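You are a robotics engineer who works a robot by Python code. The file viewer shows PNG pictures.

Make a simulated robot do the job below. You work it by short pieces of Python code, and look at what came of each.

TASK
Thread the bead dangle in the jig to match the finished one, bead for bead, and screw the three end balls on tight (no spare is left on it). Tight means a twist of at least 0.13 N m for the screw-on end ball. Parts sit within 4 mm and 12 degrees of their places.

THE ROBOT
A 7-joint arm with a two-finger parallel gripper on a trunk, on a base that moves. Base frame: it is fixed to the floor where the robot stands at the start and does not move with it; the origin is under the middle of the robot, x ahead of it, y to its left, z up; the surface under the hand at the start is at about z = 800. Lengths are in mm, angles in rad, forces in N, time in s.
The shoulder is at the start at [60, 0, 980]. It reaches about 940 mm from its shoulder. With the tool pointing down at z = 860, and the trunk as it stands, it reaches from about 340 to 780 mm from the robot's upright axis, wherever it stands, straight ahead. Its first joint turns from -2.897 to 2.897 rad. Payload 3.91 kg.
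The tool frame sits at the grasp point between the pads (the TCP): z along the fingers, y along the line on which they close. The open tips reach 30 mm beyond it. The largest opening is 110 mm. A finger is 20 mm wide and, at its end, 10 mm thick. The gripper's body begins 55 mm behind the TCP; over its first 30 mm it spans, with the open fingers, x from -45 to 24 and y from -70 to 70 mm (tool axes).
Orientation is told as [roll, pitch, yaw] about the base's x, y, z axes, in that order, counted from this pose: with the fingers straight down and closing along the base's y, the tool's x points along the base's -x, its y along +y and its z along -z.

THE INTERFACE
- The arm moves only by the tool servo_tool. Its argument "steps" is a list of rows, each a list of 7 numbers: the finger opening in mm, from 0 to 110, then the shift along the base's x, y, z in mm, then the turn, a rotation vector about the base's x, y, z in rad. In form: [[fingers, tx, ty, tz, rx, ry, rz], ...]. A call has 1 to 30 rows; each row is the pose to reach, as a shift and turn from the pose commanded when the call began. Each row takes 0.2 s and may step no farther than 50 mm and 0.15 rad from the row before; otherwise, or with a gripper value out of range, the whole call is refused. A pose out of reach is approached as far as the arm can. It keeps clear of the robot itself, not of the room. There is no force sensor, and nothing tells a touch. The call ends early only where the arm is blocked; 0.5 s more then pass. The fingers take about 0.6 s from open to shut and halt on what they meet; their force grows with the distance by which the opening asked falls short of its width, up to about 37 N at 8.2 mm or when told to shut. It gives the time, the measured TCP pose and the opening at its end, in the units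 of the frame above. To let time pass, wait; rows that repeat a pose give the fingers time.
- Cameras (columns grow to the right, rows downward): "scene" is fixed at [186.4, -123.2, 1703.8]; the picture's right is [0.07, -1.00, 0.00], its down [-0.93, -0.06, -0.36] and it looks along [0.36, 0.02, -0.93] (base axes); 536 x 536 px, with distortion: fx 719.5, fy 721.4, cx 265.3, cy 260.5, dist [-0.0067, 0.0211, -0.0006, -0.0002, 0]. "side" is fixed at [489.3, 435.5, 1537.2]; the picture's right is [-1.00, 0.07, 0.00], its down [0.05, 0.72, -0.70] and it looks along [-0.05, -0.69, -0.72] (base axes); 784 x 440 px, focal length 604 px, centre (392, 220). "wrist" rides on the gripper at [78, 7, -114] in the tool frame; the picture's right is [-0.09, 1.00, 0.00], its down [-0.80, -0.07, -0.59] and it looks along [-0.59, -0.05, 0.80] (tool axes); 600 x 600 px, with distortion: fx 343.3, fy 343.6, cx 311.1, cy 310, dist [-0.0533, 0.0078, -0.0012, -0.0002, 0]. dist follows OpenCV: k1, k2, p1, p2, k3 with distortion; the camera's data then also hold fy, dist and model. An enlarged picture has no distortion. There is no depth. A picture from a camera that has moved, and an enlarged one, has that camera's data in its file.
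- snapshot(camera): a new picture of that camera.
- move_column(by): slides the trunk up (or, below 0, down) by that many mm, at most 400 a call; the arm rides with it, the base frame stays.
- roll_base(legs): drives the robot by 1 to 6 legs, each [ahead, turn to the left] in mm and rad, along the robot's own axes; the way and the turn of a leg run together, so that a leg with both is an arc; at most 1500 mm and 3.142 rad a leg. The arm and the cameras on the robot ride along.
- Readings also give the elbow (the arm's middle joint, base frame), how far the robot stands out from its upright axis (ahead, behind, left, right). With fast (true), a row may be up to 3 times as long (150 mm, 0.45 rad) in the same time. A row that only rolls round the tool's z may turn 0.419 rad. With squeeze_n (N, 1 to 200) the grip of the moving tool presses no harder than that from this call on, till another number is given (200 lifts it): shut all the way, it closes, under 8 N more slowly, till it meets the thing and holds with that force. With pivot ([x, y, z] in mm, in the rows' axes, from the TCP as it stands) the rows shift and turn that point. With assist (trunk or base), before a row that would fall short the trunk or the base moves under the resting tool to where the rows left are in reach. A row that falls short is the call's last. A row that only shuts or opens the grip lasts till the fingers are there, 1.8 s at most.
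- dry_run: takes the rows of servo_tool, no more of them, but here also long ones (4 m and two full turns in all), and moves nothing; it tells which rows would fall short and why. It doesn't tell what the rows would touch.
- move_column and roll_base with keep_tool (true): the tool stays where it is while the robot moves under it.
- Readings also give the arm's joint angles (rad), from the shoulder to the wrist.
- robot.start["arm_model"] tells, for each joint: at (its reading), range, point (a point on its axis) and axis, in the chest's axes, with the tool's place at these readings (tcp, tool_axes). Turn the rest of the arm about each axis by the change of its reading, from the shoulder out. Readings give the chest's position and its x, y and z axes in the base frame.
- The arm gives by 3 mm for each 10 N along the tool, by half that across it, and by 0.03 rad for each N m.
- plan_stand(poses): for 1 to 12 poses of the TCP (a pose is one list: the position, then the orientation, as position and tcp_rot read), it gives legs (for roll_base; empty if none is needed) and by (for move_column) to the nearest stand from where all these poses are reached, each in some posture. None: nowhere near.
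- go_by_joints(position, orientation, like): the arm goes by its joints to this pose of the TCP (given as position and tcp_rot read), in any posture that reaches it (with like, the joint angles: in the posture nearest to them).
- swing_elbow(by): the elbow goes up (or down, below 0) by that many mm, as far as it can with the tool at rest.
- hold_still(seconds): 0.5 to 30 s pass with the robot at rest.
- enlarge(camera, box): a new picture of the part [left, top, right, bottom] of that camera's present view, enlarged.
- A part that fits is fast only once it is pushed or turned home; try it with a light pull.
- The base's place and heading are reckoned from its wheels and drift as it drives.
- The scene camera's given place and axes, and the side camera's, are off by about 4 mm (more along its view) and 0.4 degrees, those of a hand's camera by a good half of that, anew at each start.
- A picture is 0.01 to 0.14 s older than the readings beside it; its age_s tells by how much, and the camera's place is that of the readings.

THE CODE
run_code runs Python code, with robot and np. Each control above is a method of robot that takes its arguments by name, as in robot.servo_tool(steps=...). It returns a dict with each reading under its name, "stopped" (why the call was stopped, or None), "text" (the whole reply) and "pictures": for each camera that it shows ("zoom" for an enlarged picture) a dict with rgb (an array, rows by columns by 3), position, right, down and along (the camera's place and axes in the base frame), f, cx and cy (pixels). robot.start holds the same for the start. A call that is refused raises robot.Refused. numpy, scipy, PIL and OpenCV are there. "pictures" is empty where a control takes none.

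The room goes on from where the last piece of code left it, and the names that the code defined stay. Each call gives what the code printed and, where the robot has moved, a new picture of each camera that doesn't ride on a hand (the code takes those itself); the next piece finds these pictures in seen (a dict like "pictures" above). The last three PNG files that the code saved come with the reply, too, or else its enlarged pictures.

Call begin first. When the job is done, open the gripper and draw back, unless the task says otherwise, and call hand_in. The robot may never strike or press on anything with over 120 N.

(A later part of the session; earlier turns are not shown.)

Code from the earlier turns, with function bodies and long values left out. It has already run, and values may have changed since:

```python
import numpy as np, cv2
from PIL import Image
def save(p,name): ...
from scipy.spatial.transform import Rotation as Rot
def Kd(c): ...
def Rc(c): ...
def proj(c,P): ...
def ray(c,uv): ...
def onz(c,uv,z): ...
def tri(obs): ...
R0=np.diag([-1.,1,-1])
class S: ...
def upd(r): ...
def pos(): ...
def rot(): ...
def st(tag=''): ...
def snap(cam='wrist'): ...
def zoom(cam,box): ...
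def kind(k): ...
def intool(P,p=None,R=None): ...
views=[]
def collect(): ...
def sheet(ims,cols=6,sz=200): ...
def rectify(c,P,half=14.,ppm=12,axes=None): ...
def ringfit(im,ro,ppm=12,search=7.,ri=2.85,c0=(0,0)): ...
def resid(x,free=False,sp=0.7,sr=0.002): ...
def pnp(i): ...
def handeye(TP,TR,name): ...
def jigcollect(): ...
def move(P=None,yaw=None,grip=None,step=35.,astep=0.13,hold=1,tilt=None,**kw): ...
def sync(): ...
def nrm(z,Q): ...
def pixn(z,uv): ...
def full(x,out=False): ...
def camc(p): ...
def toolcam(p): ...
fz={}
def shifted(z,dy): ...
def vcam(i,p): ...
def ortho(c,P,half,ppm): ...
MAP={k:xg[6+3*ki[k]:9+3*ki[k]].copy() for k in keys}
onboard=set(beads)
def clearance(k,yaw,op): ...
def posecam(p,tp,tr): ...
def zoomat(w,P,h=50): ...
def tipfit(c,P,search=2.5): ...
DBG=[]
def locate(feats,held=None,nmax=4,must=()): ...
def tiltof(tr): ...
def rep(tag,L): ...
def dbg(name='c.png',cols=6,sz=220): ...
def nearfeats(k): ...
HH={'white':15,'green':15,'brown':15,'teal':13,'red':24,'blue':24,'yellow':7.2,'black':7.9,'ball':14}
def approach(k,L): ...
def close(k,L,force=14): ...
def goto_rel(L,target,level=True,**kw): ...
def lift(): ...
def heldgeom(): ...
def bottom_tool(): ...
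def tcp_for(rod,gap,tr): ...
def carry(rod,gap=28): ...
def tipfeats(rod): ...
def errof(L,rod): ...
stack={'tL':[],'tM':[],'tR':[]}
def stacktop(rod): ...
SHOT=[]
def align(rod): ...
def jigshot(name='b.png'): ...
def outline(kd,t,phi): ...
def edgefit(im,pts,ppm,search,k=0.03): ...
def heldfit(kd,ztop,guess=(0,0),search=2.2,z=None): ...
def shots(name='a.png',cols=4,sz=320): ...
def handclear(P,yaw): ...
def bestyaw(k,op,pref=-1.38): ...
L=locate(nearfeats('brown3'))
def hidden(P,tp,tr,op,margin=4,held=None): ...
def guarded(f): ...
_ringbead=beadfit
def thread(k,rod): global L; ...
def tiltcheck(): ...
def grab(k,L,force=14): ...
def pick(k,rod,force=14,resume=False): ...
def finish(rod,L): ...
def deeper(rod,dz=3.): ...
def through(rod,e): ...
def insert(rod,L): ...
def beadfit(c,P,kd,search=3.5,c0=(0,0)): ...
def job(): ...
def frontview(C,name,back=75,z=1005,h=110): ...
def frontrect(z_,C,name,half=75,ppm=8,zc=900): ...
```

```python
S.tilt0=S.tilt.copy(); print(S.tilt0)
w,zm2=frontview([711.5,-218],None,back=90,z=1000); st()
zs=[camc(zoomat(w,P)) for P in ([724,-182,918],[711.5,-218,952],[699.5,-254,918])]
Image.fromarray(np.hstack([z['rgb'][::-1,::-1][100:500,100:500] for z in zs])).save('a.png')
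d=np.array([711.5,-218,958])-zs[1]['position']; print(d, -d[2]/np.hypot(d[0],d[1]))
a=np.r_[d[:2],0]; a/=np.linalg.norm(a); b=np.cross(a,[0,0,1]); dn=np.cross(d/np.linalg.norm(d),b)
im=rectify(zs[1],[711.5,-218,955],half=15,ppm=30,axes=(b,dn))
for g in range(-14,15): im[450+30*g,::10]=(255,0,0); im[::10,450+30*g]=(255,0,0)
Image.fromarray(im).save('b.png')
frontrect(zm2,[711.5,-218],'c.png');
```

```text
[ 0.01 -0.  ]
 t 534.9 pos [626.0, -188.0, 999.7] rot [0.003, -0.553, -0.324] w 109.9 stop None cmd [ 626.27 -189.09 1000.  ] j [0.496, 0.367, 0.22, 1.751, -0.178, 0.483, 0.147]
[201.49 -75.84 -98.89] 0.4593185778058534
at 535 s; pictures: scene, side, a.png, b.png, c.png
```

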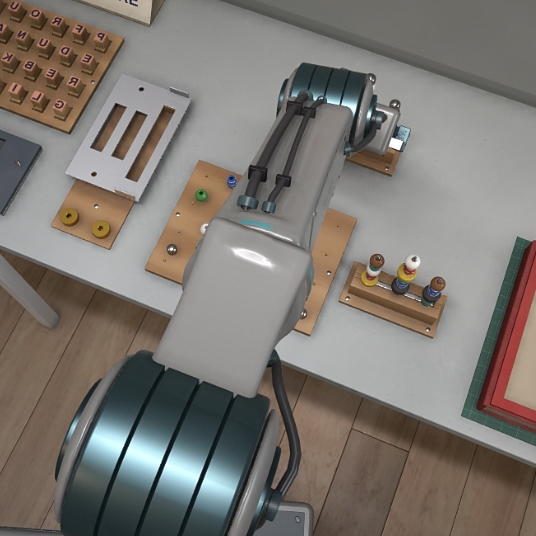

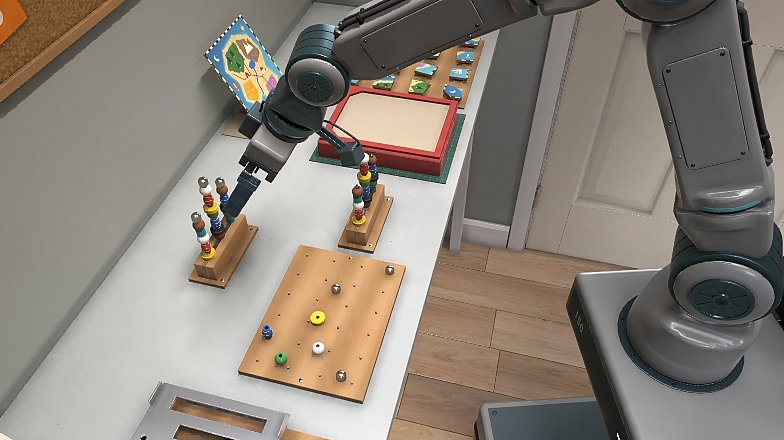

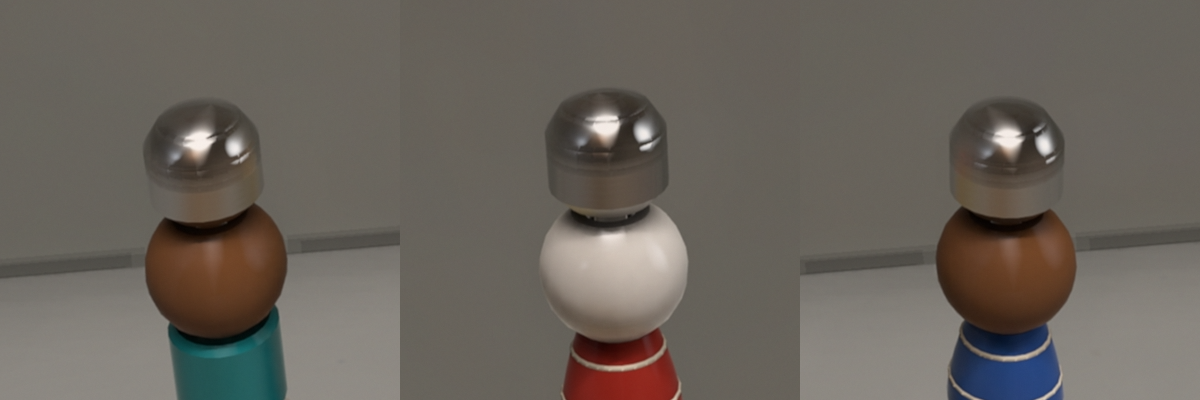

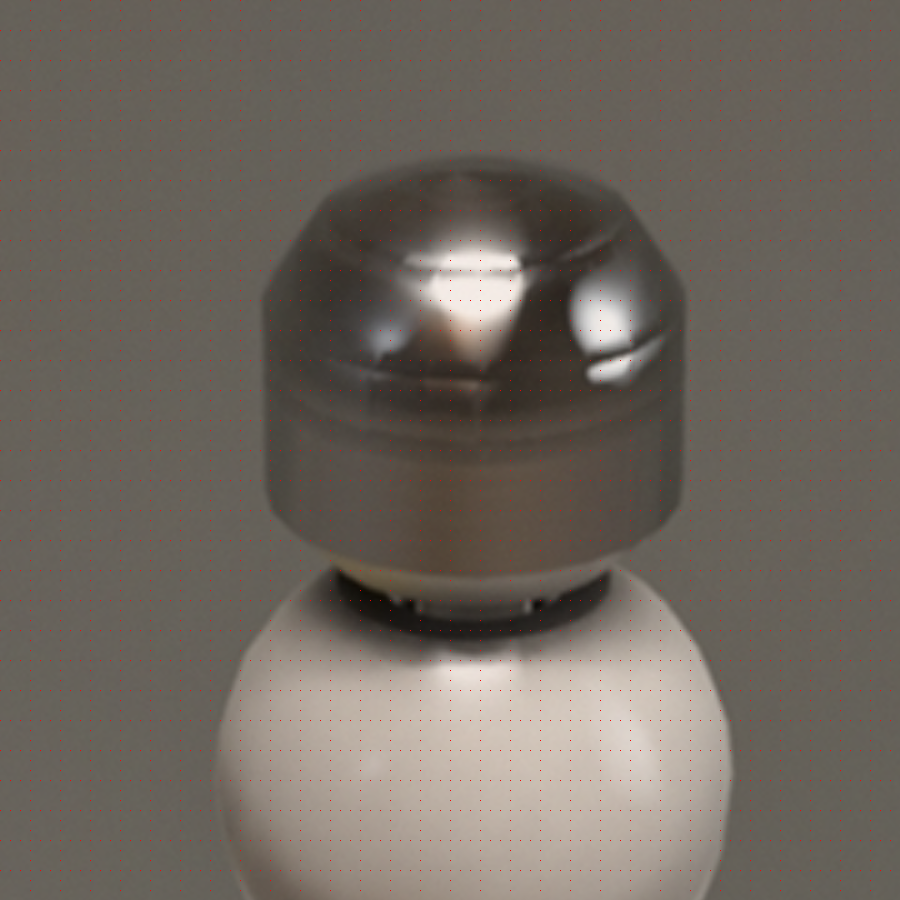

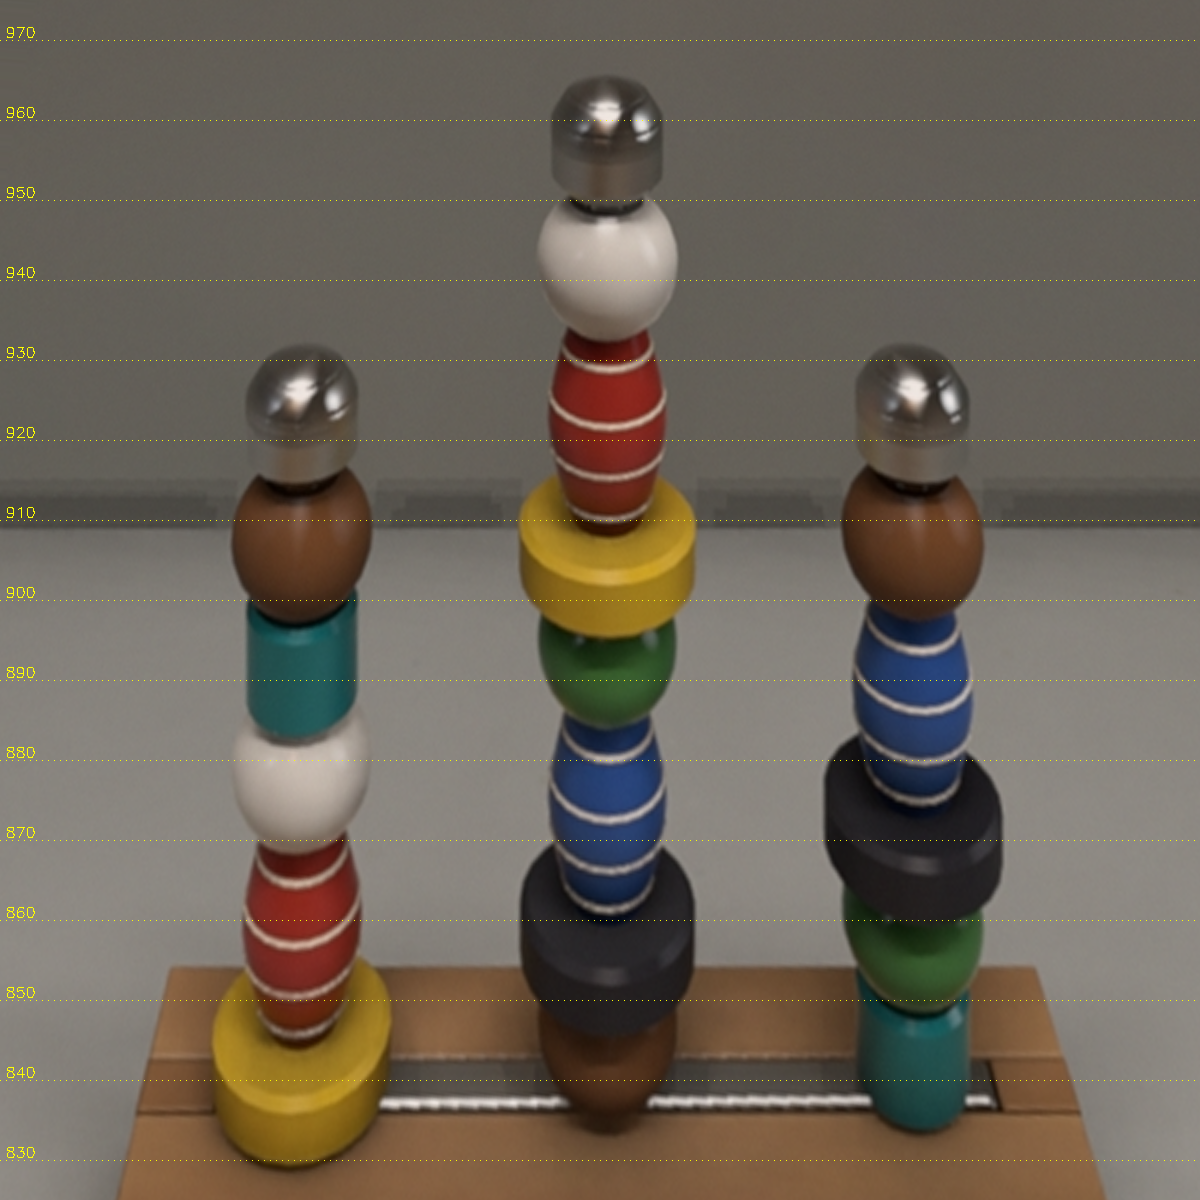

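```python
move([S.cp[0],S.cp[1],1035],tilt=S.tilt0); move([540,-120,1030],yaw=-0.33)
_outline=outline
def outline(kd,t,phi):
    if kd!='ball': return _outline(kd,t,phi)
    pts=[]
    def arc(r,dz,a0,a1,n):
        for th in np.linspace(a0,a1,n):
            sc=1-dz/140; pts.append((sc*(dz*t+r*np.cos(th)),sc*r*np.sin(th),np.cos(th),np.sin(th)))
    arc(7,4.8,np.pi/2,3*np.pi/2,40); arc(7,11.9,-np.pi/2,np.pi/2,40)
    for dz in np.linspace(5.5,11,5):
        sc=1-dz/140; pts+=[(sc*dz*t,7*sc,0,1),(sc*dz*t,-7*sc,0,-1)]
    p=np.array(pts); c,s=np.cos(phi),np.sin(phi); M=np.array([[c,s],[-s,c]])
    return np.c_[p[:,:2]@M,p[:,2:]@M]
_beadfit=beadfit
def beadfit(c,P,kd,search=3.5,c0=(0,0)):
    if kd!='ball': return _beadfit(c,P,kd,search,c0)
    d=c['position']-P; pts=outline(kd,np.hypot(d[0],d[1])/abs(d[2]),np.arctan2(d[1],d[0]))
    im=rectify(c,P,half=19); x,y,s=edgefit(im,pts,12,2.2)
    return np.array(P)+[x,y,0],s+0.55,im
DBG.clear()
for k in ['ball1','ball2','ball3']:
    ob=[]
    for i,v in enumerate(views):
        if k in v['z']:
            c=vcam(i,v['z'][k]); Q,s,im=beadfit(c,MAP[k],'ball'); DBG.append(im); ob.append((c,proj(c,Q),Q,s))
    P,e=tri([(o[0],o[1]) for o in ob]); print(k,MAP[k],P,e,np.median([o[2] for o in ob],0),np.round([o[3] for o in ob],2))
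    MAP[k]=np.median([o[2] for o in ob],0)
dbg(cols=9,sz=150)
```

```text
ball1 [527.17  21.11 824.  ] [527.5   21.93 823.28] [0.07, 0.21, 0.13, 0.43, 0.23, 0.2, 0.06, 0.15] [527.31  21.58 824.  ] [1.47 1.43 1.49 1.43 1.48 1.44 1.46 1.46]
ball2 [ 533.49 -122.93  824.  ] [ 533.71 -123.57  823.09] [0.13, 0.01, 0.19, 0.13, 0.37, 0.21, 0.72, 0.15, 0.11, 0.12, 0.2, 0.04, 0.03, 0.05, 0.14, 0.19, 0.08, 0.21, 0.25] [ 533.51 -123.39  824.  ] [1.42 1.41 1.48 1.4  1.41 1.47 1.4  1.4  1.47 1.47 1.5  1.37 1.36 1.38 1.48 1.39 1.38 1.36 1.38]
ball3 [ 451.18 -153.48  824.  ] [ 451.26 -153.59  822.56] [0.2, 0.31, 0.12, 0.06, 0.37, 0.1, 0.13, 0.22, 0.05, 0.08, 0.21, 0.64, 0.51] [ 451.44 -153.82  824.  ] [1.43 1.38 1.46 1.43 1.49 1.44 1.42 1.48 1.45 1.47 1.48 1.42 1.4 ]
at 538 s; pictures: scene, side, c.png
```

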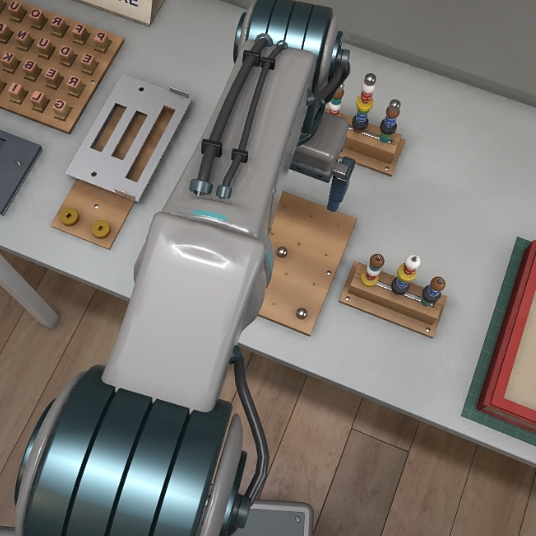

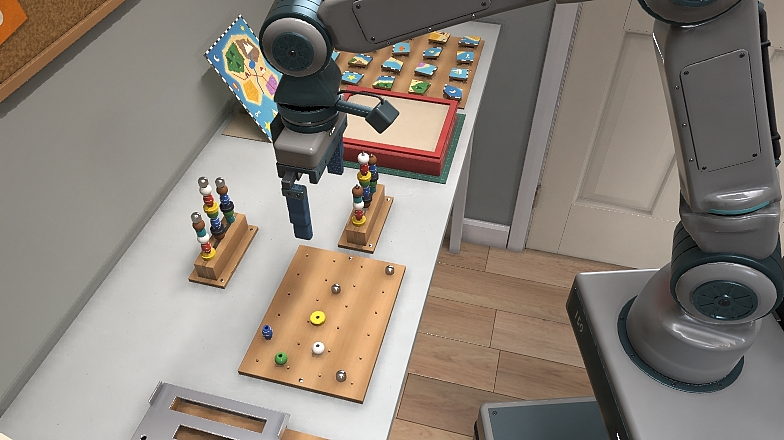

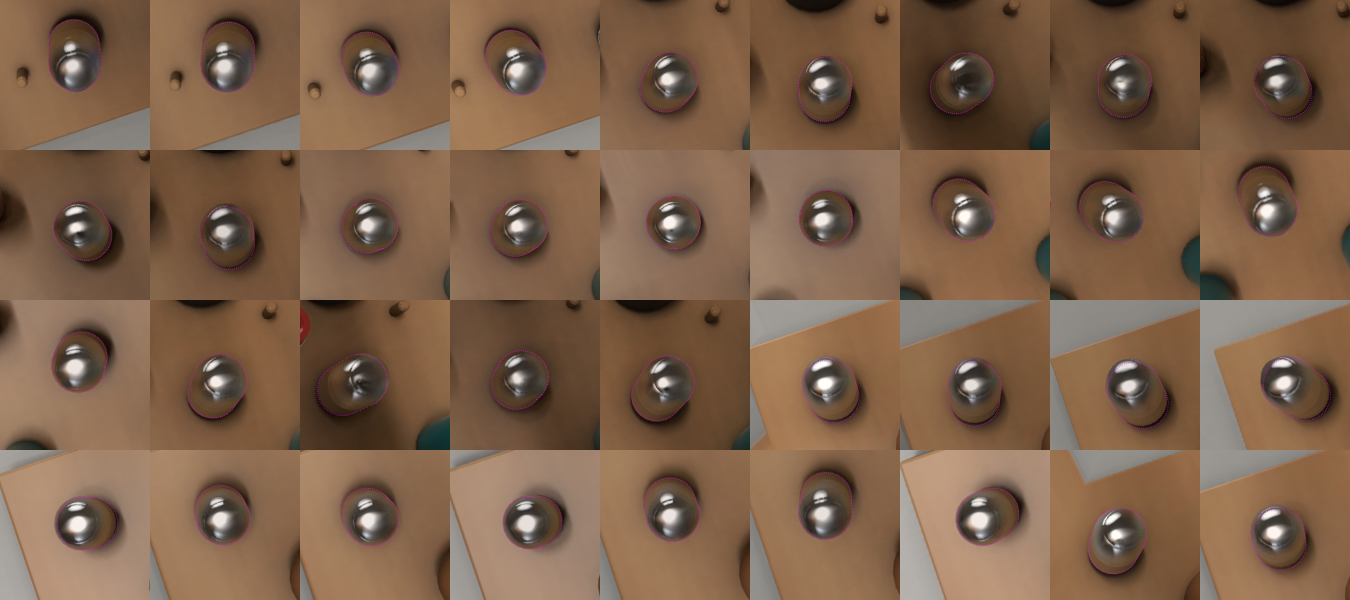

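```python
for part,name in [(np.r_[0:40,80:90],'far'),(np.r_[40:90],'near')]:
    for k in ['ball1','ball2','ball3']:
        ob=[]
        for i,v in enumerate(views):
            if k in v['z']:
                c=vcam(i,v['z'][k]); P=np.r_[MAP[k][:2],823.5]; d=c['position']-P
                pts=outline('ball',np.hypot(d[0],d[1])/abs(d[2]),np.arctan2(d[1],d[0]))[part]
                x,y,s=edgefit(rectify(c,P,half=19),pts,12,1.2); ob.append((c,proj(c,P+[x,y,0])))
        P,e=tri(ob); ob=[o for o,ee in zip(ob,e) if ee<0.35]; P,e=tri(ob); print(name,k,P,np.mean(e).round(2),len(e))
# finger thickness along its length, from the earlier picture at 24 mm opening
for uv in [(146,340),(68,362),(40,450),(25,540),(0,585),(175,200)]:
    o_,v_=ray(toolcam(fz[24,-1][0]),uv); print(o_+v_*(10-o_[0])/v_[0])
w=toolcam(snap())
for uv in [(130,288),(105,325),(80,358),(497,262),(530,305),(555,335)]:
    o_,v_=ray(w,uv); print(uv,o_+v_*(10-o_[0])/v_[0])
save(zoom('wrist',[40,230,220,410]),'a.png')
move([520,-60,1030],yaw=-1.5,grip=20,hold=3); sd=snap('side'); save(zoomat.__globals__['zoom']('side',np.r_[proj(sd,[520,-60,1045])-[65,55],proj(sd,[520,-60,1045])+[65,55]]),'b.png')
```

```text
far ball1 [527.53  21.9  823.7 ] 0.09 8
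far ball2 [ 533.68 -123.59  823.59] 0.1 18
far ball3 [ 451.19 -153.82  823.67] 0.11 10
near ball1 [527.6   22.23 821.29] 0.16 7
near ball2 [ 533.6  -123.62  821.77] 0.12 10
near ball3 [ 451.03 -153.94  821.16] 0.13 9
[ 10.   -21.86   2.19]
[ 10.   -26.65   0.16]
[ 10.   -26.62  -9.9 ]
[ 10.   -25.79 -19.09]
[ 10.   -26.41 -23.17]
[ 10.   -22.53  21.89]
(130, 288) [ 10.   -71.16   0.91]
(105, 325) [ 10.   -69.85 -22.53]
(80, 358) [ 10.   -69.99 -38.57]
(497, 262) [10.   70.46 -0.66]
(530, 305) [ 10.    69.05 -27.79]
(555, 335) [ 10.    68.92 -41.96]
at 541 s; pictures: scene, side, a.png, b.png
```

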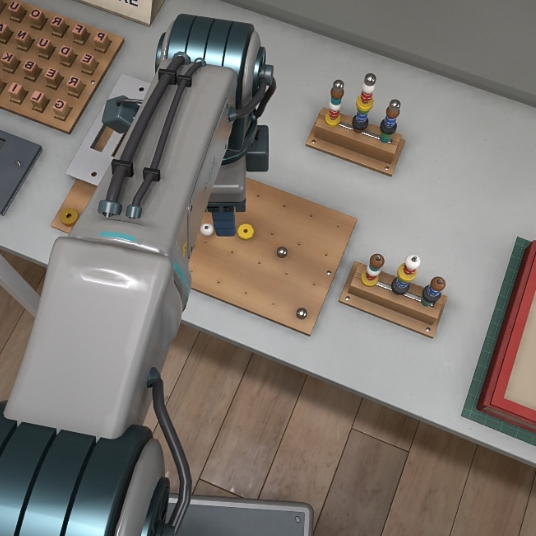

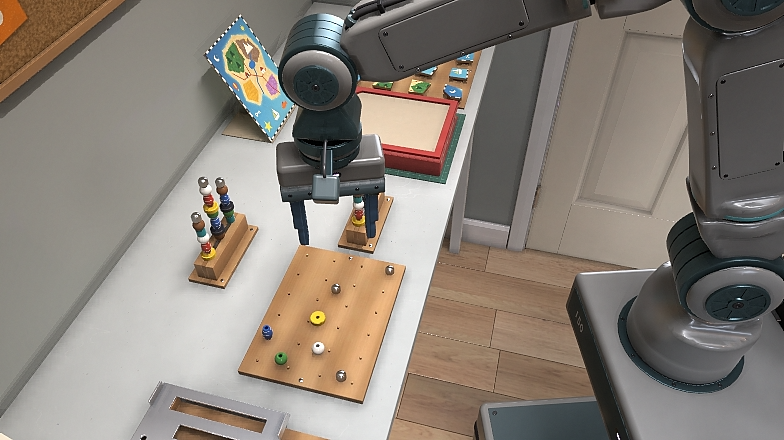

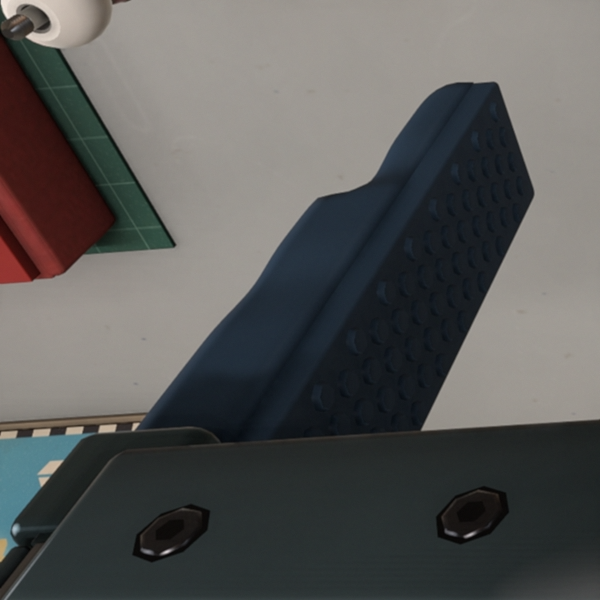

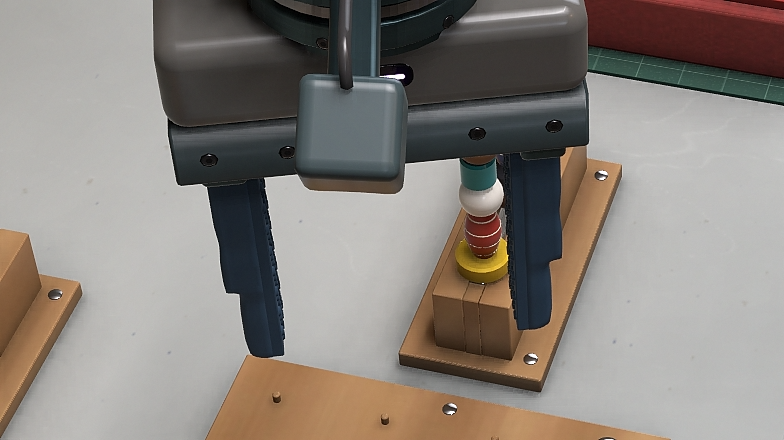

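```python
st(); print(S.last['text'])
move(grip=22,hold=3); st()
MAP['ball1']=np.array([527.53,21.9,823.7]); MAP['ball2']=np.array([533.68,-123.59,823.7]); MAP['ball3']=np.array([451.19,-153.8,823.7]); HH['ball']=13.7
```

```text
t 540.7 pos [518.7, -59.8, 1030.1] rot [0.003, -0.002, -1.497] w 70.8 stop None cmd [ 520.  -60. 1030.] j [0.209, 0.239, 0.096, 1.744, -0.024, 1.157, 1.389]
time: 540.7
position: [518.7, -59.8, 1030.1]
tcp_rot: [0.003, -0.002, -1.497]
gripper_width: 70.8
joint angles: [0.209, 0.239, 0.096, 1.744, -0.024, 1.157, 1.389]
elbow: [184.2, -24.8, 1341.2]
joints allow a turn about the tool's z of: [1.745, -5.411]
trunk travel left (down, up): [-425.0, 185.0]
robot x, y, heading: [1.2, 1.6, 0.005]
stands out: [576.0, 250.0, 258.0, 258.0]
chest position: [-0.1, -0.2, 981.0]
chest axes: [[1.0, 0.0, 0.0], [0.0, 1.0, -0.0001], [0.0, 0.0001, 1.0]]
 t 544.4 pos [519.8, -59.1, 1030.3] rot [0.003, -0.002, -1.497] w 22.3 stop None cmd [ 520.  -60. 1030.] j [0.209, 0.241, 0.094, 1.742, -0.024, 1.159, 1.389]
at 544 s; pictures: scene, side
```

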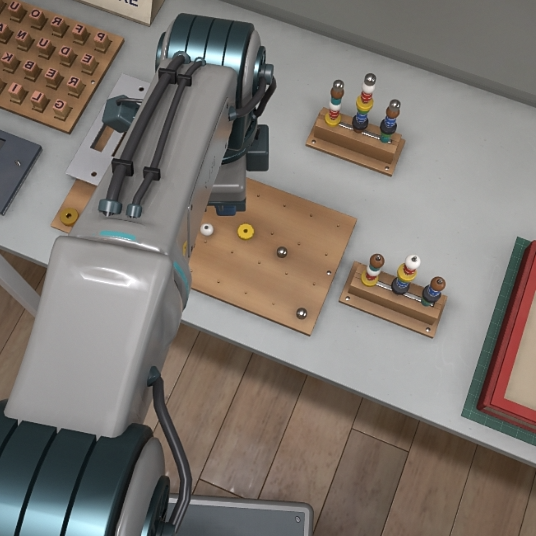

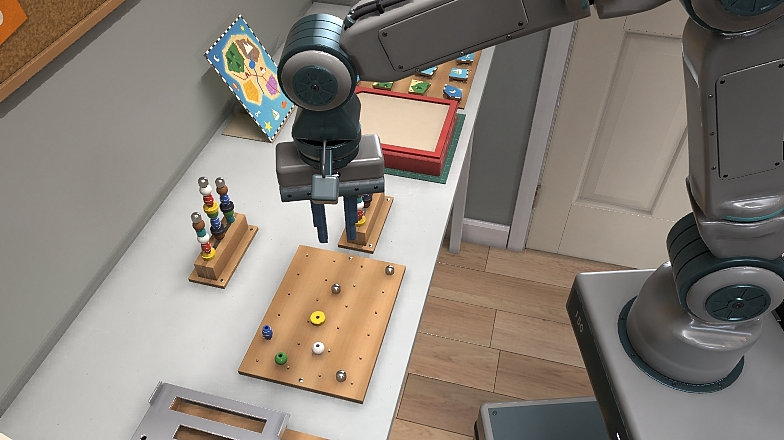

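```python
FAR=np.r_[0:40,80:90]
def beadfit(c,P,kd,search=3.5,c0=(0,0)):
    if kd!='ball': return _beadfit(c,P,kd,search,c0)
    d=c['position']-P; pts=outline(kd,np.hypot(d[0],d[1])/abs(d[2]),np.arctan2(d[1],d[0]))[FAR]
    im=rectify(c,P,half=19); x,y,s=edgefit(im,pts,12,1.8)
    return np.array(P)+[x,y,0],s+0.5,im
def nearfeats(k):
    o_=[j for j in onboard if j!=k]; o_.sort(key=lambda j:np.linalg.norm(MAP[j][:2]-MAP[k][:2])+(100 if kind(j)=='ball' else 0)); return ([k] if k in onboard else [])+o_
def job():
    pick('ball2','tM',force=20)
guarded(job); print(S.held)
```

```text
hand clearance 39
== ball2 yaw -1.30 clear 4.7
at p [ 534.42 -123.09  841.52] p-cmd [0.57 0.29 1.36] tilt mrad [-0.05  0.81] used ['ball2', 'yellow2', 'ball3'] maxres 0.09
width 13.4
in tool before [-0.28 -0.86 17.82] after [-0.74 -0.12 17.82] 0.9999014979382901
lifted [-0.78 -0.16 17.82] 0.9405355070750188 w 13.4
{'k': 'ball2', 'kd': 'ball', 'top': array([-0.78, -0.16, 17.82]), 'R': array([[-0.27,  0.96,  0.  ],
       [ 0.96,  0.27,  0.  ],
       [-0.  ,  0.  , -1.  ]]), 'top0': array([-0.74, -0.12, 17.82])}
at 554 s; pictures: scene, side, a.png, b.png, c.png
```

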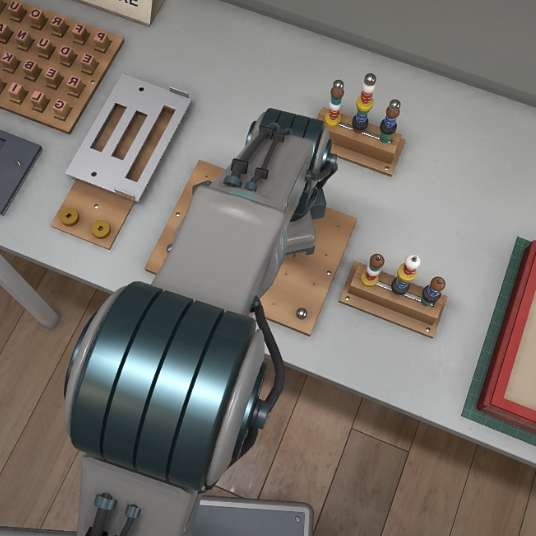

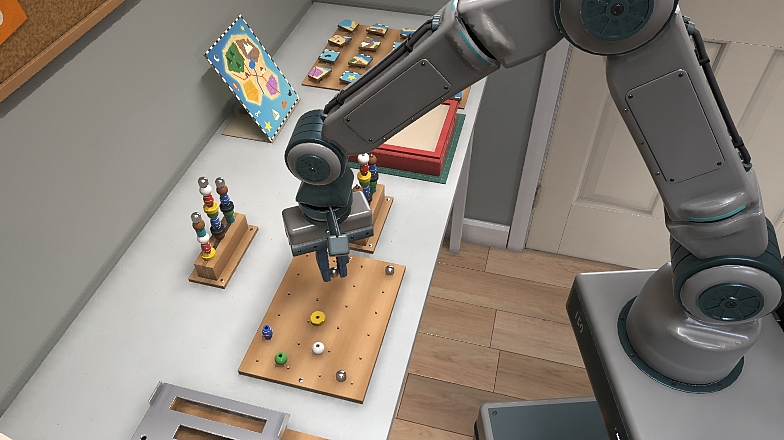

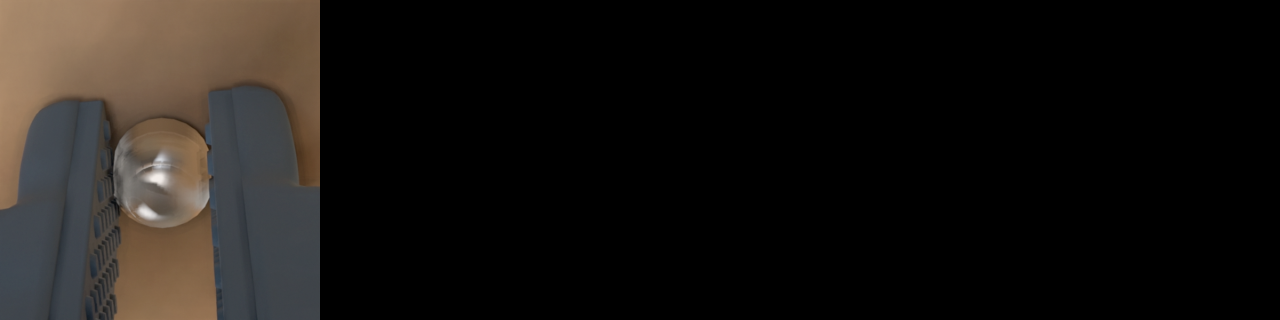

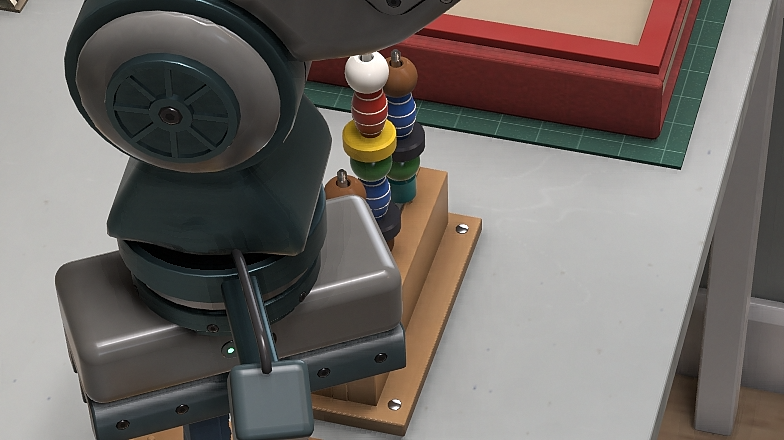

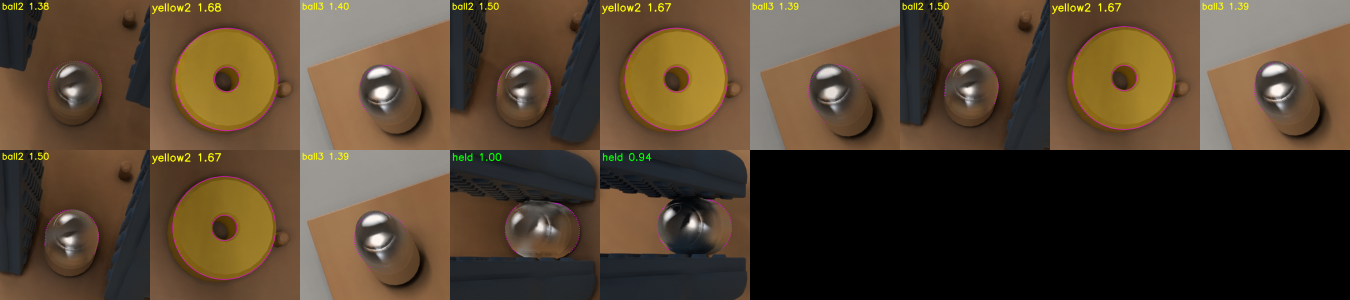

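```python
def turn(dyaw,dz=0.,dxy=(0,0),astep=0.13,hold=1,off=None,**kw):
    "turn about the vertical line through the tool point off (tool x,y)"
    off=S.held['top'][:2] if off is None else off
    ow=lambda y:(Rot.from_euler('z',y).as_matrix()@R0@np.r_[off,0])
    n=int(max(1,np.ceil(abs(dyaw)/astep))); fr=[(i+1)/n for i in range(n)]+[1.]*hold
    p0,y0=S.cp.copy(),S.yaw; Rt=Rot.from_rotvec(np.r_[S.tilt,0]); ax=Rt.apply([0,0,1.])
    Pf=lambda f:p0+ow(y0)-ow(y0+dyaw*f)+np.r_[dxy,dz]*f
    f0=0
    while fr:
        m=30
        while abs(dyaw)*(fr[:m][-1]-f0)>2.9: m-=1
        ch,fr=fr[:m],fr[m:]
        rows=[[float(S.grip)]+list(map(float,Pf(f)-Pf(f0)))+list(map(float,ax*dyaw*(f-f0))) for f in ch]
        r=upd(robot.servo_tool(steps=rows,**kw)); f0=ch[-1]; S.cp=Pf(f0); S.yaw=y0+dyaw*f0
        if r['stopped'] or 'out of reach' in r['text']:
            sync(); raise RuntimeError('SHORT/STOPPED\n'+r['text'])
def yawlag():
    return ((S.last['tcp_rot'][2]-S.yaw+np.pi)%(2*np.pi)-np.pi)*1000
rod='tL'
move([S.cp[0],S.cp[1],1020],hold=0)
tr=Rot.from_euler('z',0.72).as_matrix()@R0; P=tcp_for(rod,24,tr)
move([P[0],P[1],1020],yaw=0.72,hold=0); move(P,step=20,hold=2)
print(heldfit('ball',S.held['top'][2],S.held['top'][:2])); save(S.hz,'a.png')
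L=locate(tipfeats(rod),held=heldgeom(),must=(rod,)); goto_rel(L,tcp_for(rod,24,L['R']),hold=2)
log=[]
for dy in [0,0.7,0.7]+[-0.7]*7:
    if dy: turn(dy,hold=2)
    L=locate(tipfeats(rod),held=heldgeom(),must=(rod,)); e=errof(L,rod); log.append((S.yaw,e))
    print('yaw %.2f'%S.yaw,e,'tilt',tiltof(L['R'])*1000,'lag %.1f'%yawlag(),L['used'],S.last['joint angles'])
dbg(cols=9,sz=150)
```

```text
(array([-0.76, -0.2 , 17.82]), np.float64(0.9884526376184974))
yaw 0.72 [-0.    0.21 24.49] tilt [-4.86  1.24] lag 4.0 ['tL', 'tM', 'tR'] [0.777, 0.384, 0.353, 1.719, -0.145, 1.066, -1.103]
yaw 1.42 [-0.28 -0.   24.8 ] tilt [-5.37  2.49] lag 5.0 ['tL', 'tM', 'tR'] [0.902, 0.405, 0.518, 1.719, -0.218, 1.073, -1.738]
yaw 2.12 [-0.39 -0.27 24.  ] tilt [-5.03 -1.57] lag 2.0 ['tL', 'tM', 'tR'] [1.0, 0.436, 0.654, 1.716, -0.29, 1.093, -2.377]
yaw 1.42 [ 0.07 -0.21 24.11] tilt [-6.23  1.49] lag 1.0 ['tL', 'tM', 'tR'] [0.888, 0.405, 0.501, 1.719, -0.209, 1.073, -1.744]
yaw 0.72 [ 0.15 -0.15 24.65] tilt [-3.19  0.29] lag 0.0 ['tL', 'tM', 'tR'] [0.775, 0.384, 0.351, 1.719, -0.145, 1.066, -1.098]
yaw 0.02 [-0.26  0.26 25.15] tilt [-0.91  2.78] lag 2.0 ['tL', 'tM', 'tR'] [0.695, 0.37, 0.25, 1.723, -0.101, 1.059, -0.435]
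yaw -0.68 [ 0.63  0.43 24.76] tilt [ 0.14 -7.26] lag 3.0 ['tL', 'tR'] [0.579, 0.368, 0.108, 1.716, -0.049, 1.066, 0.223]
yaw -1.38 [ 0.05  0.25 25.45] tilt [ 1.9  -7.93] lag 2.0 ['tL'] [0.469, 0.367, -0.03, 1.716, 0.005, 1.065, 0.878]
yaw -2.08 [-0.33  0.12 25.19] tilt [-5.76 -8.07] lag 0.0 ['tL'] [0.365, 0.374, -0.168, 1.71, 0.07, 1.073, 1.525]
yaw -2.78 [-0.01 -0.35 25.06] tilt [-5.66 -6.32] lag 0.0 ['tL', 'tR'] [0.288, 0.38, -0.271, 1.709, 0.119, 1.075, 2.183]
at 576 s; pictures: scene, side, a.png, c.png
```

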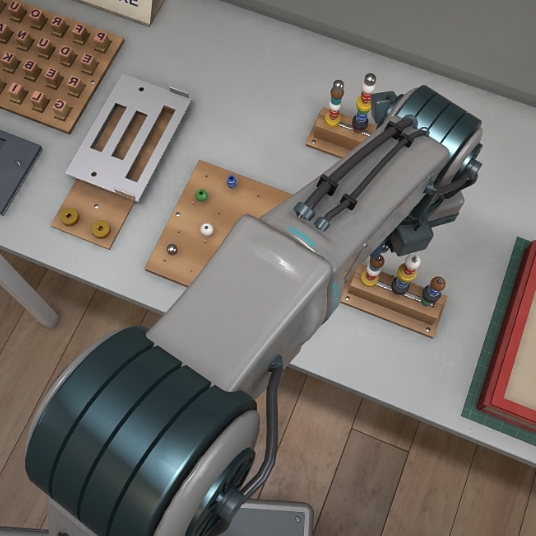

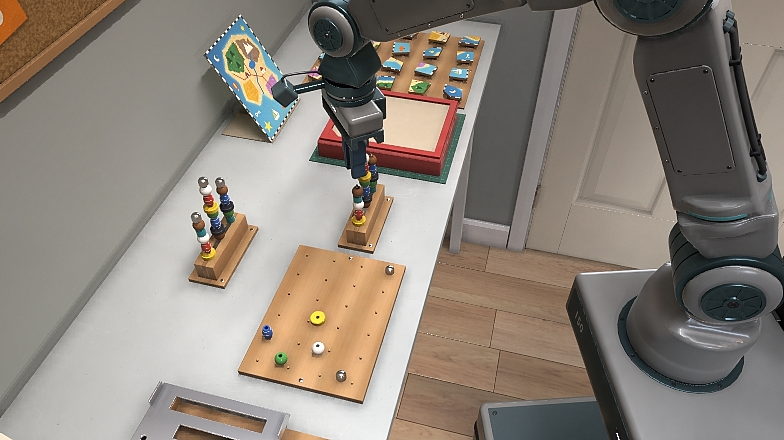

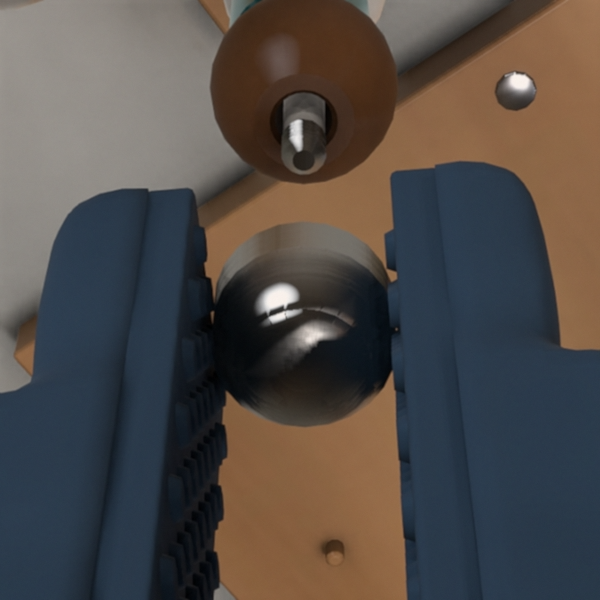

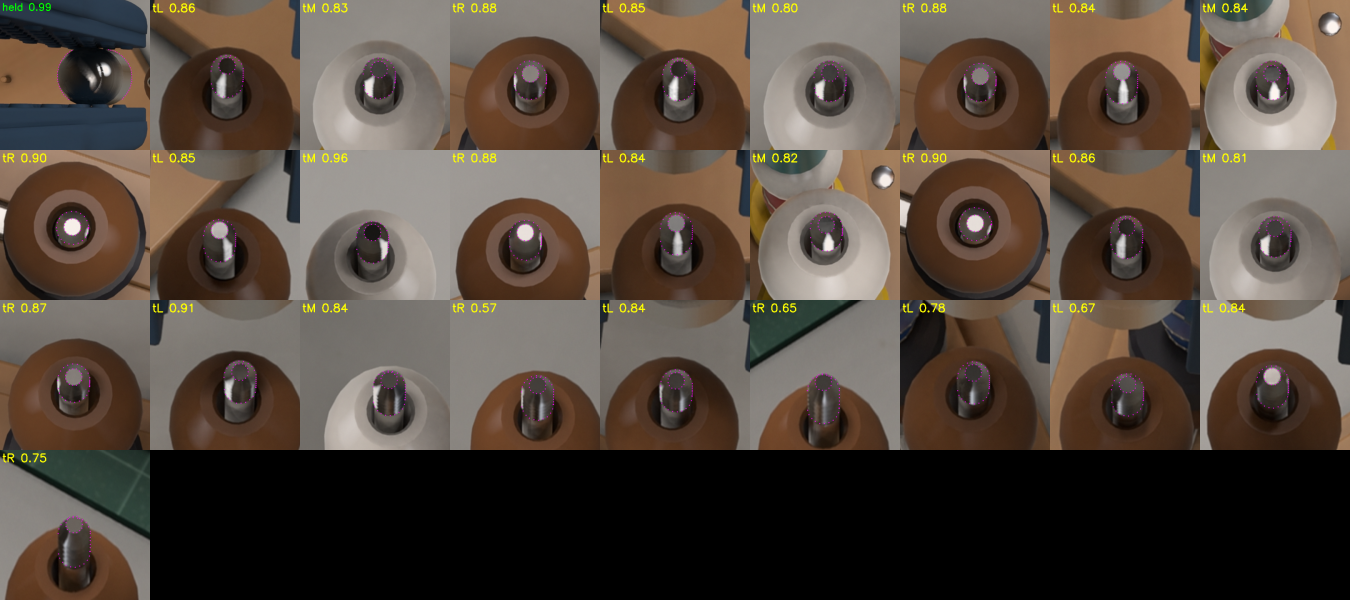

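```python
turn(2.12-S.yaw,hold=2)
L=locate(tipfeats(rod),held=heldgeom(),must=(rod,)); print(errof(L,rod))
goto_rel(L,tcp_for(rod,2.5,L['R']),step=6,hold=2,level=False)
def status(tag,rod,feats=None):
    global L
    L=locate(feats or tipfeats(rod)[1:],held=heldgeom()); e=errof(L,rod); h=S.held
    Q,s=heldfit('ball',h['top'][2],h['top'][:2])
    print(tag,'yaw %.2f'%S.yaw,'err',e,'z-cmd %.2f'%(L['p'][2]-S.cp[2]),'cmdz %.2f'%S.cp[2],'slip',(Q-h['top'])[:2],'lag %.1f'%yawlag(),'w',S.last['gripper_width'],L['used'])
    return e
e=status('g2',rod)
for _ in range(2):
    if np.linalg.norm(e[:2])>0.45: move(S.cp+[-0.7*e[0],-0.7*e[1],0],hold=2); e=status('g2',rod)
assert np.linalg.norm(e[:2])<0.8
move(S.cp+[0,0,-e[2]+0.3],step=1,hold=2); e=status('0',rod)
for i in range(4):
    move(S.cp+[0,0,-0.8],hold=2); e=status('dn',rod)
save(S.hz,'a.png'); save(zoom('side',[325,150,395,225]),'b.png'); DBG.clear()
```

```text
[-0.01  0.21 25.85]
g2 yaw 2.12 err [-0.89 -0.26  1.1 ] z-cmd -0.06 cmdz 953.90 slip [0.08 0.08] lag -2.0 w 13.4 ['tM', 'tR']
g2 yaw 2.12 err [ 0.36 -0.32  1.15] z-cmd -0.01 cmdz 953.90 slip [0.2  0.08] lag -2.0 w 13.4 ['tM', 'tR']
g2 yaw 2.12 err [ 0.42 -0.37  1.25] z-cmd 0.09 cmdz 953.90 slip [0.2  0.08] lag -2.0 w 13.4 ['tM', 'tR']
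0 yaw 2.12 err [ 0.42 -0.37  1.25] z-cmd 1.04 cmdz 952.95 slip [0.2  0.08] lag -2.0 w 13.4 ['tM', 'tR']
dn yaw 2.12 err [ 0.44 -0.11  0.16] z-cmd 0.74 cmdz 952.15 slip [0.14 0.08] lag -2.0 w 13.4 ['tM', 'tR']
dn yaw 2.12 err [ 0.28  0.17 -0.65] z-cmd 0.74 cmdz 951.35 slip [0.2  0.08] lag -2.0 w 13.4 ['tM', 'tR']
dn yaw 2.12 err [ 0.27  0.16 -0.82] z-cmd 1.36 cmdz 950.55 slip [0.2  0.08] lag -2.0 w 13.4 ['tM', 'tR']
dn yaw 2.12 err [ 0.08  0.19 -1.8 ] z-cmd 1.19 cmdz 949.75 slip [0.2  0.08] lag -2.0 w 13.4 ['tM', 'tR']
at 591 s; pictures: scene, side, a.png, b.png
```

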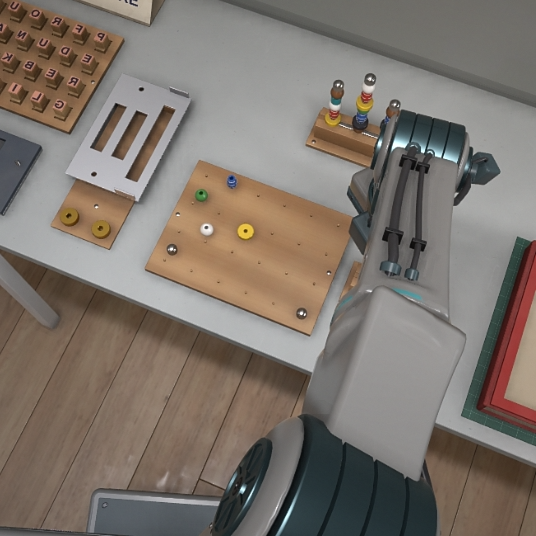

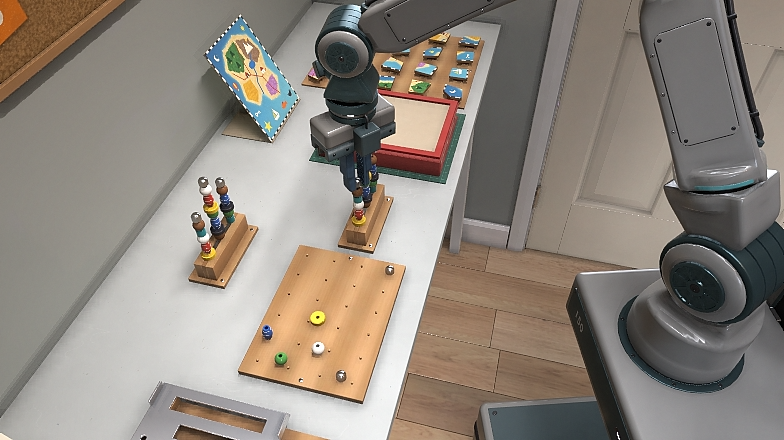

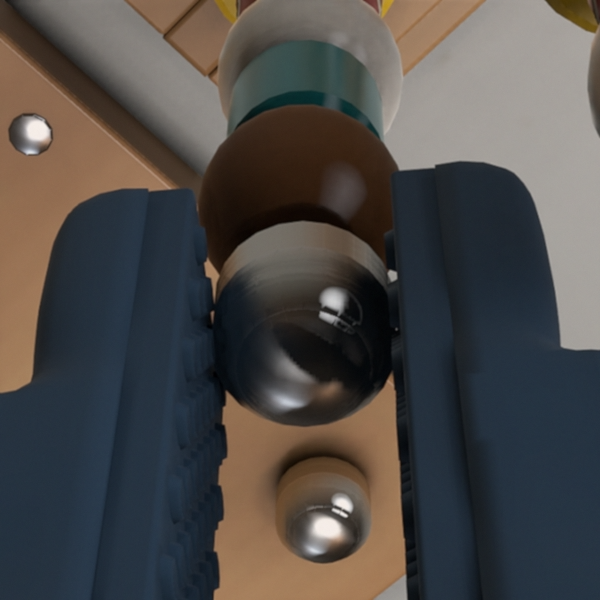

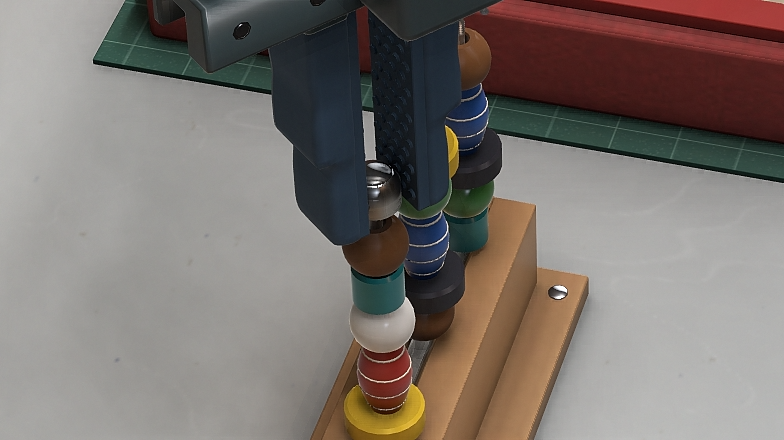

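```python
for i in range(3):
    move(S.cp+[0,0,-0.7],hold=2); e=status('dn',rod)
    if L['p'][2]-S.cp[2]>2.3: break
save(S.hz,'a.png'); save(zoom('side',[325,150,395,225]),'b.png'); DBG.clear()
```

```text
dn yaw 2.12 err [ 0.04  0.18 -1.88] z-cmd 1.81 cmdz 949.05 slip [0.2  0.08] lag -2.0 w 13.4 ['tM', 'tR']
dn yaw 2.12 err [ 0.03  0.18 -1.87] z-cmd 2.52 cmdz 948.35 slip [0.2  0.08] lag -2.0 w 13.4 ['tM', 'tR']
at 593 s; pictures: scene, side, a.png, b.png
```

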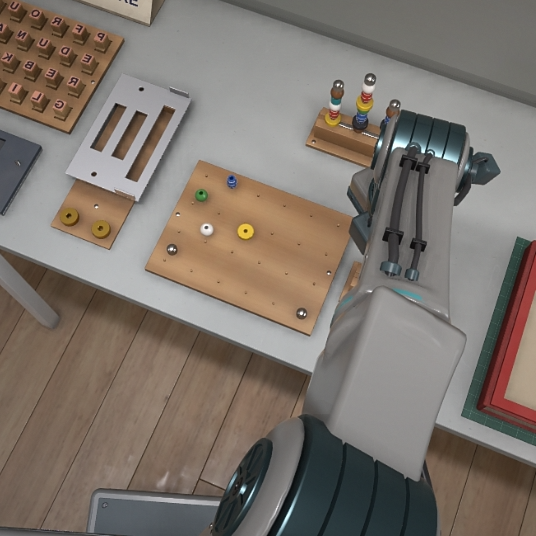

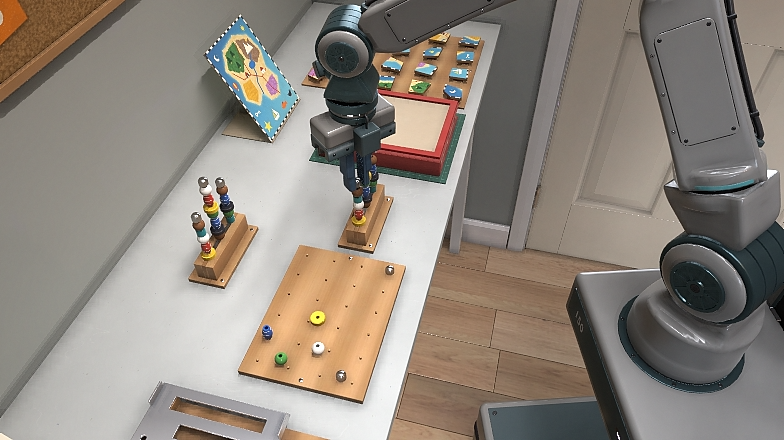

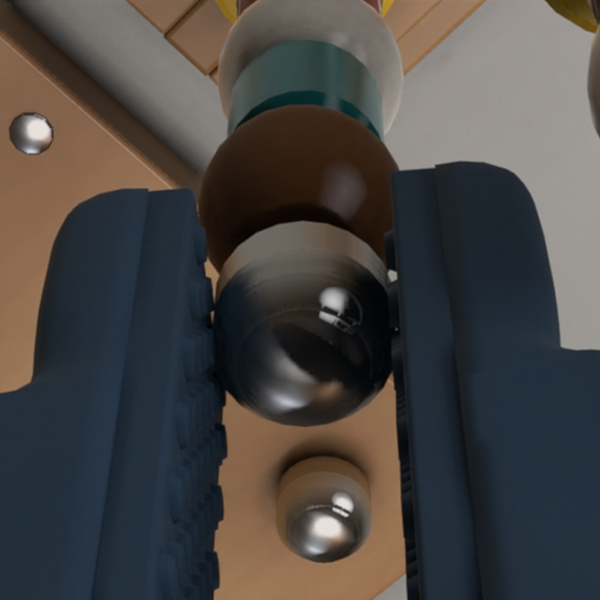

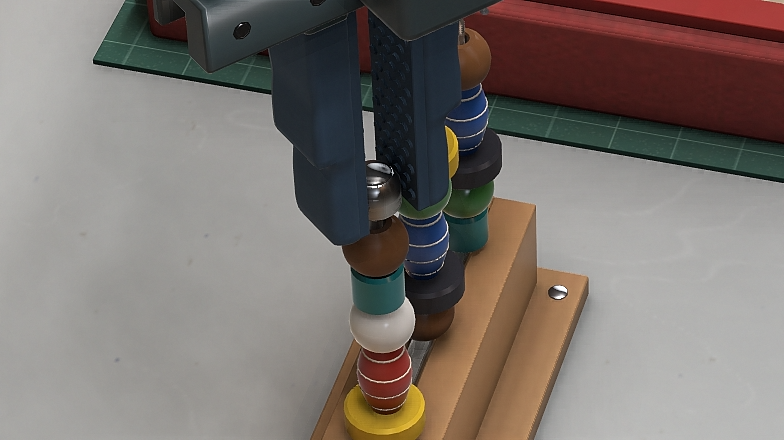

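```python
SIDE=[]
def sidez(rod):
    c=proj(sd,MAP[rod]+[0,0,-8]); z=zoom('side',[c[0]-45,c[1]-37,c[0]+45,c[1]+37]); im=z['rgb'][:,172:612].copy(); cv2.putText(im,'%.2f'%S.yaw,(5,30),0,1,(255,255,0),2); SIDE.append(im)
def sides(name='b.png',cols=4,sz=330):
    if SIDE: Image.fromarray(sheet(SIDE,cols=cols,sz=sz)).save(name)
    SIDE.clear()
sidez(rod)
for i in range(7):
    turn(-0.7,dz=-0.08,astep=0.1,hold=2); e=status('cw',rod); sidez(rod); SHOT.append(S.hz['rgb'])
    if yawlag()>9 or np.linalg.norm(e[:2])>1.6: break
sides(); shots(); DBG.clear()
```

```text
cw yaw 1.42 err [ 0.19  0.19 -1.71] z-cmd 2.75 cmdz 948.27 slip [0.14 0.08] lag 4.0 w 13.4 ['tM', 'tR']
cw yaw 0.72 err [ 0.28  0.12 -1.72] z-cmd 2.83 cmdz 948.19 slip [0.14 0.02] lag 1.0 w 13.4 ['tM', 'tR']
cw yaw 0.02 err [ 0.16  0.27 -1.39] z-cmd 3.24 cmdz 948.11 slip [0.08 0.02] lag 4.0 w 13.4 ['tM', 'tR']
cw yaw -0.68 err [ 0.56 -0.91  0.62] z-cmd 5.33 cmdz 948.03 slip [0.14 0.08] lag 2.0 w 13.4 ['tR']
cw yaw -1.38 err [ 0.5   0.1  -2.49] z-cmd 2.30 cmdz 947.95 slip [ 0.14 -0.04] lag 5.0 w 13.4 []
cw yaw -2.08 err [ 0.8   0.49 -1.6 ] z-cmd 3.27 cmdz 947.87 slip [0.02 0.14] lag 1.0 w 13.4 []
cw yaw -2.78 err [ 0.21  0.97 -2.49] z-cmd 2.46 cmdz 947.79 slip [0.02 0.08] lag -0.0 w 13.4 []
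at 606 s; pictures: scene, side, b.png, a.png
```

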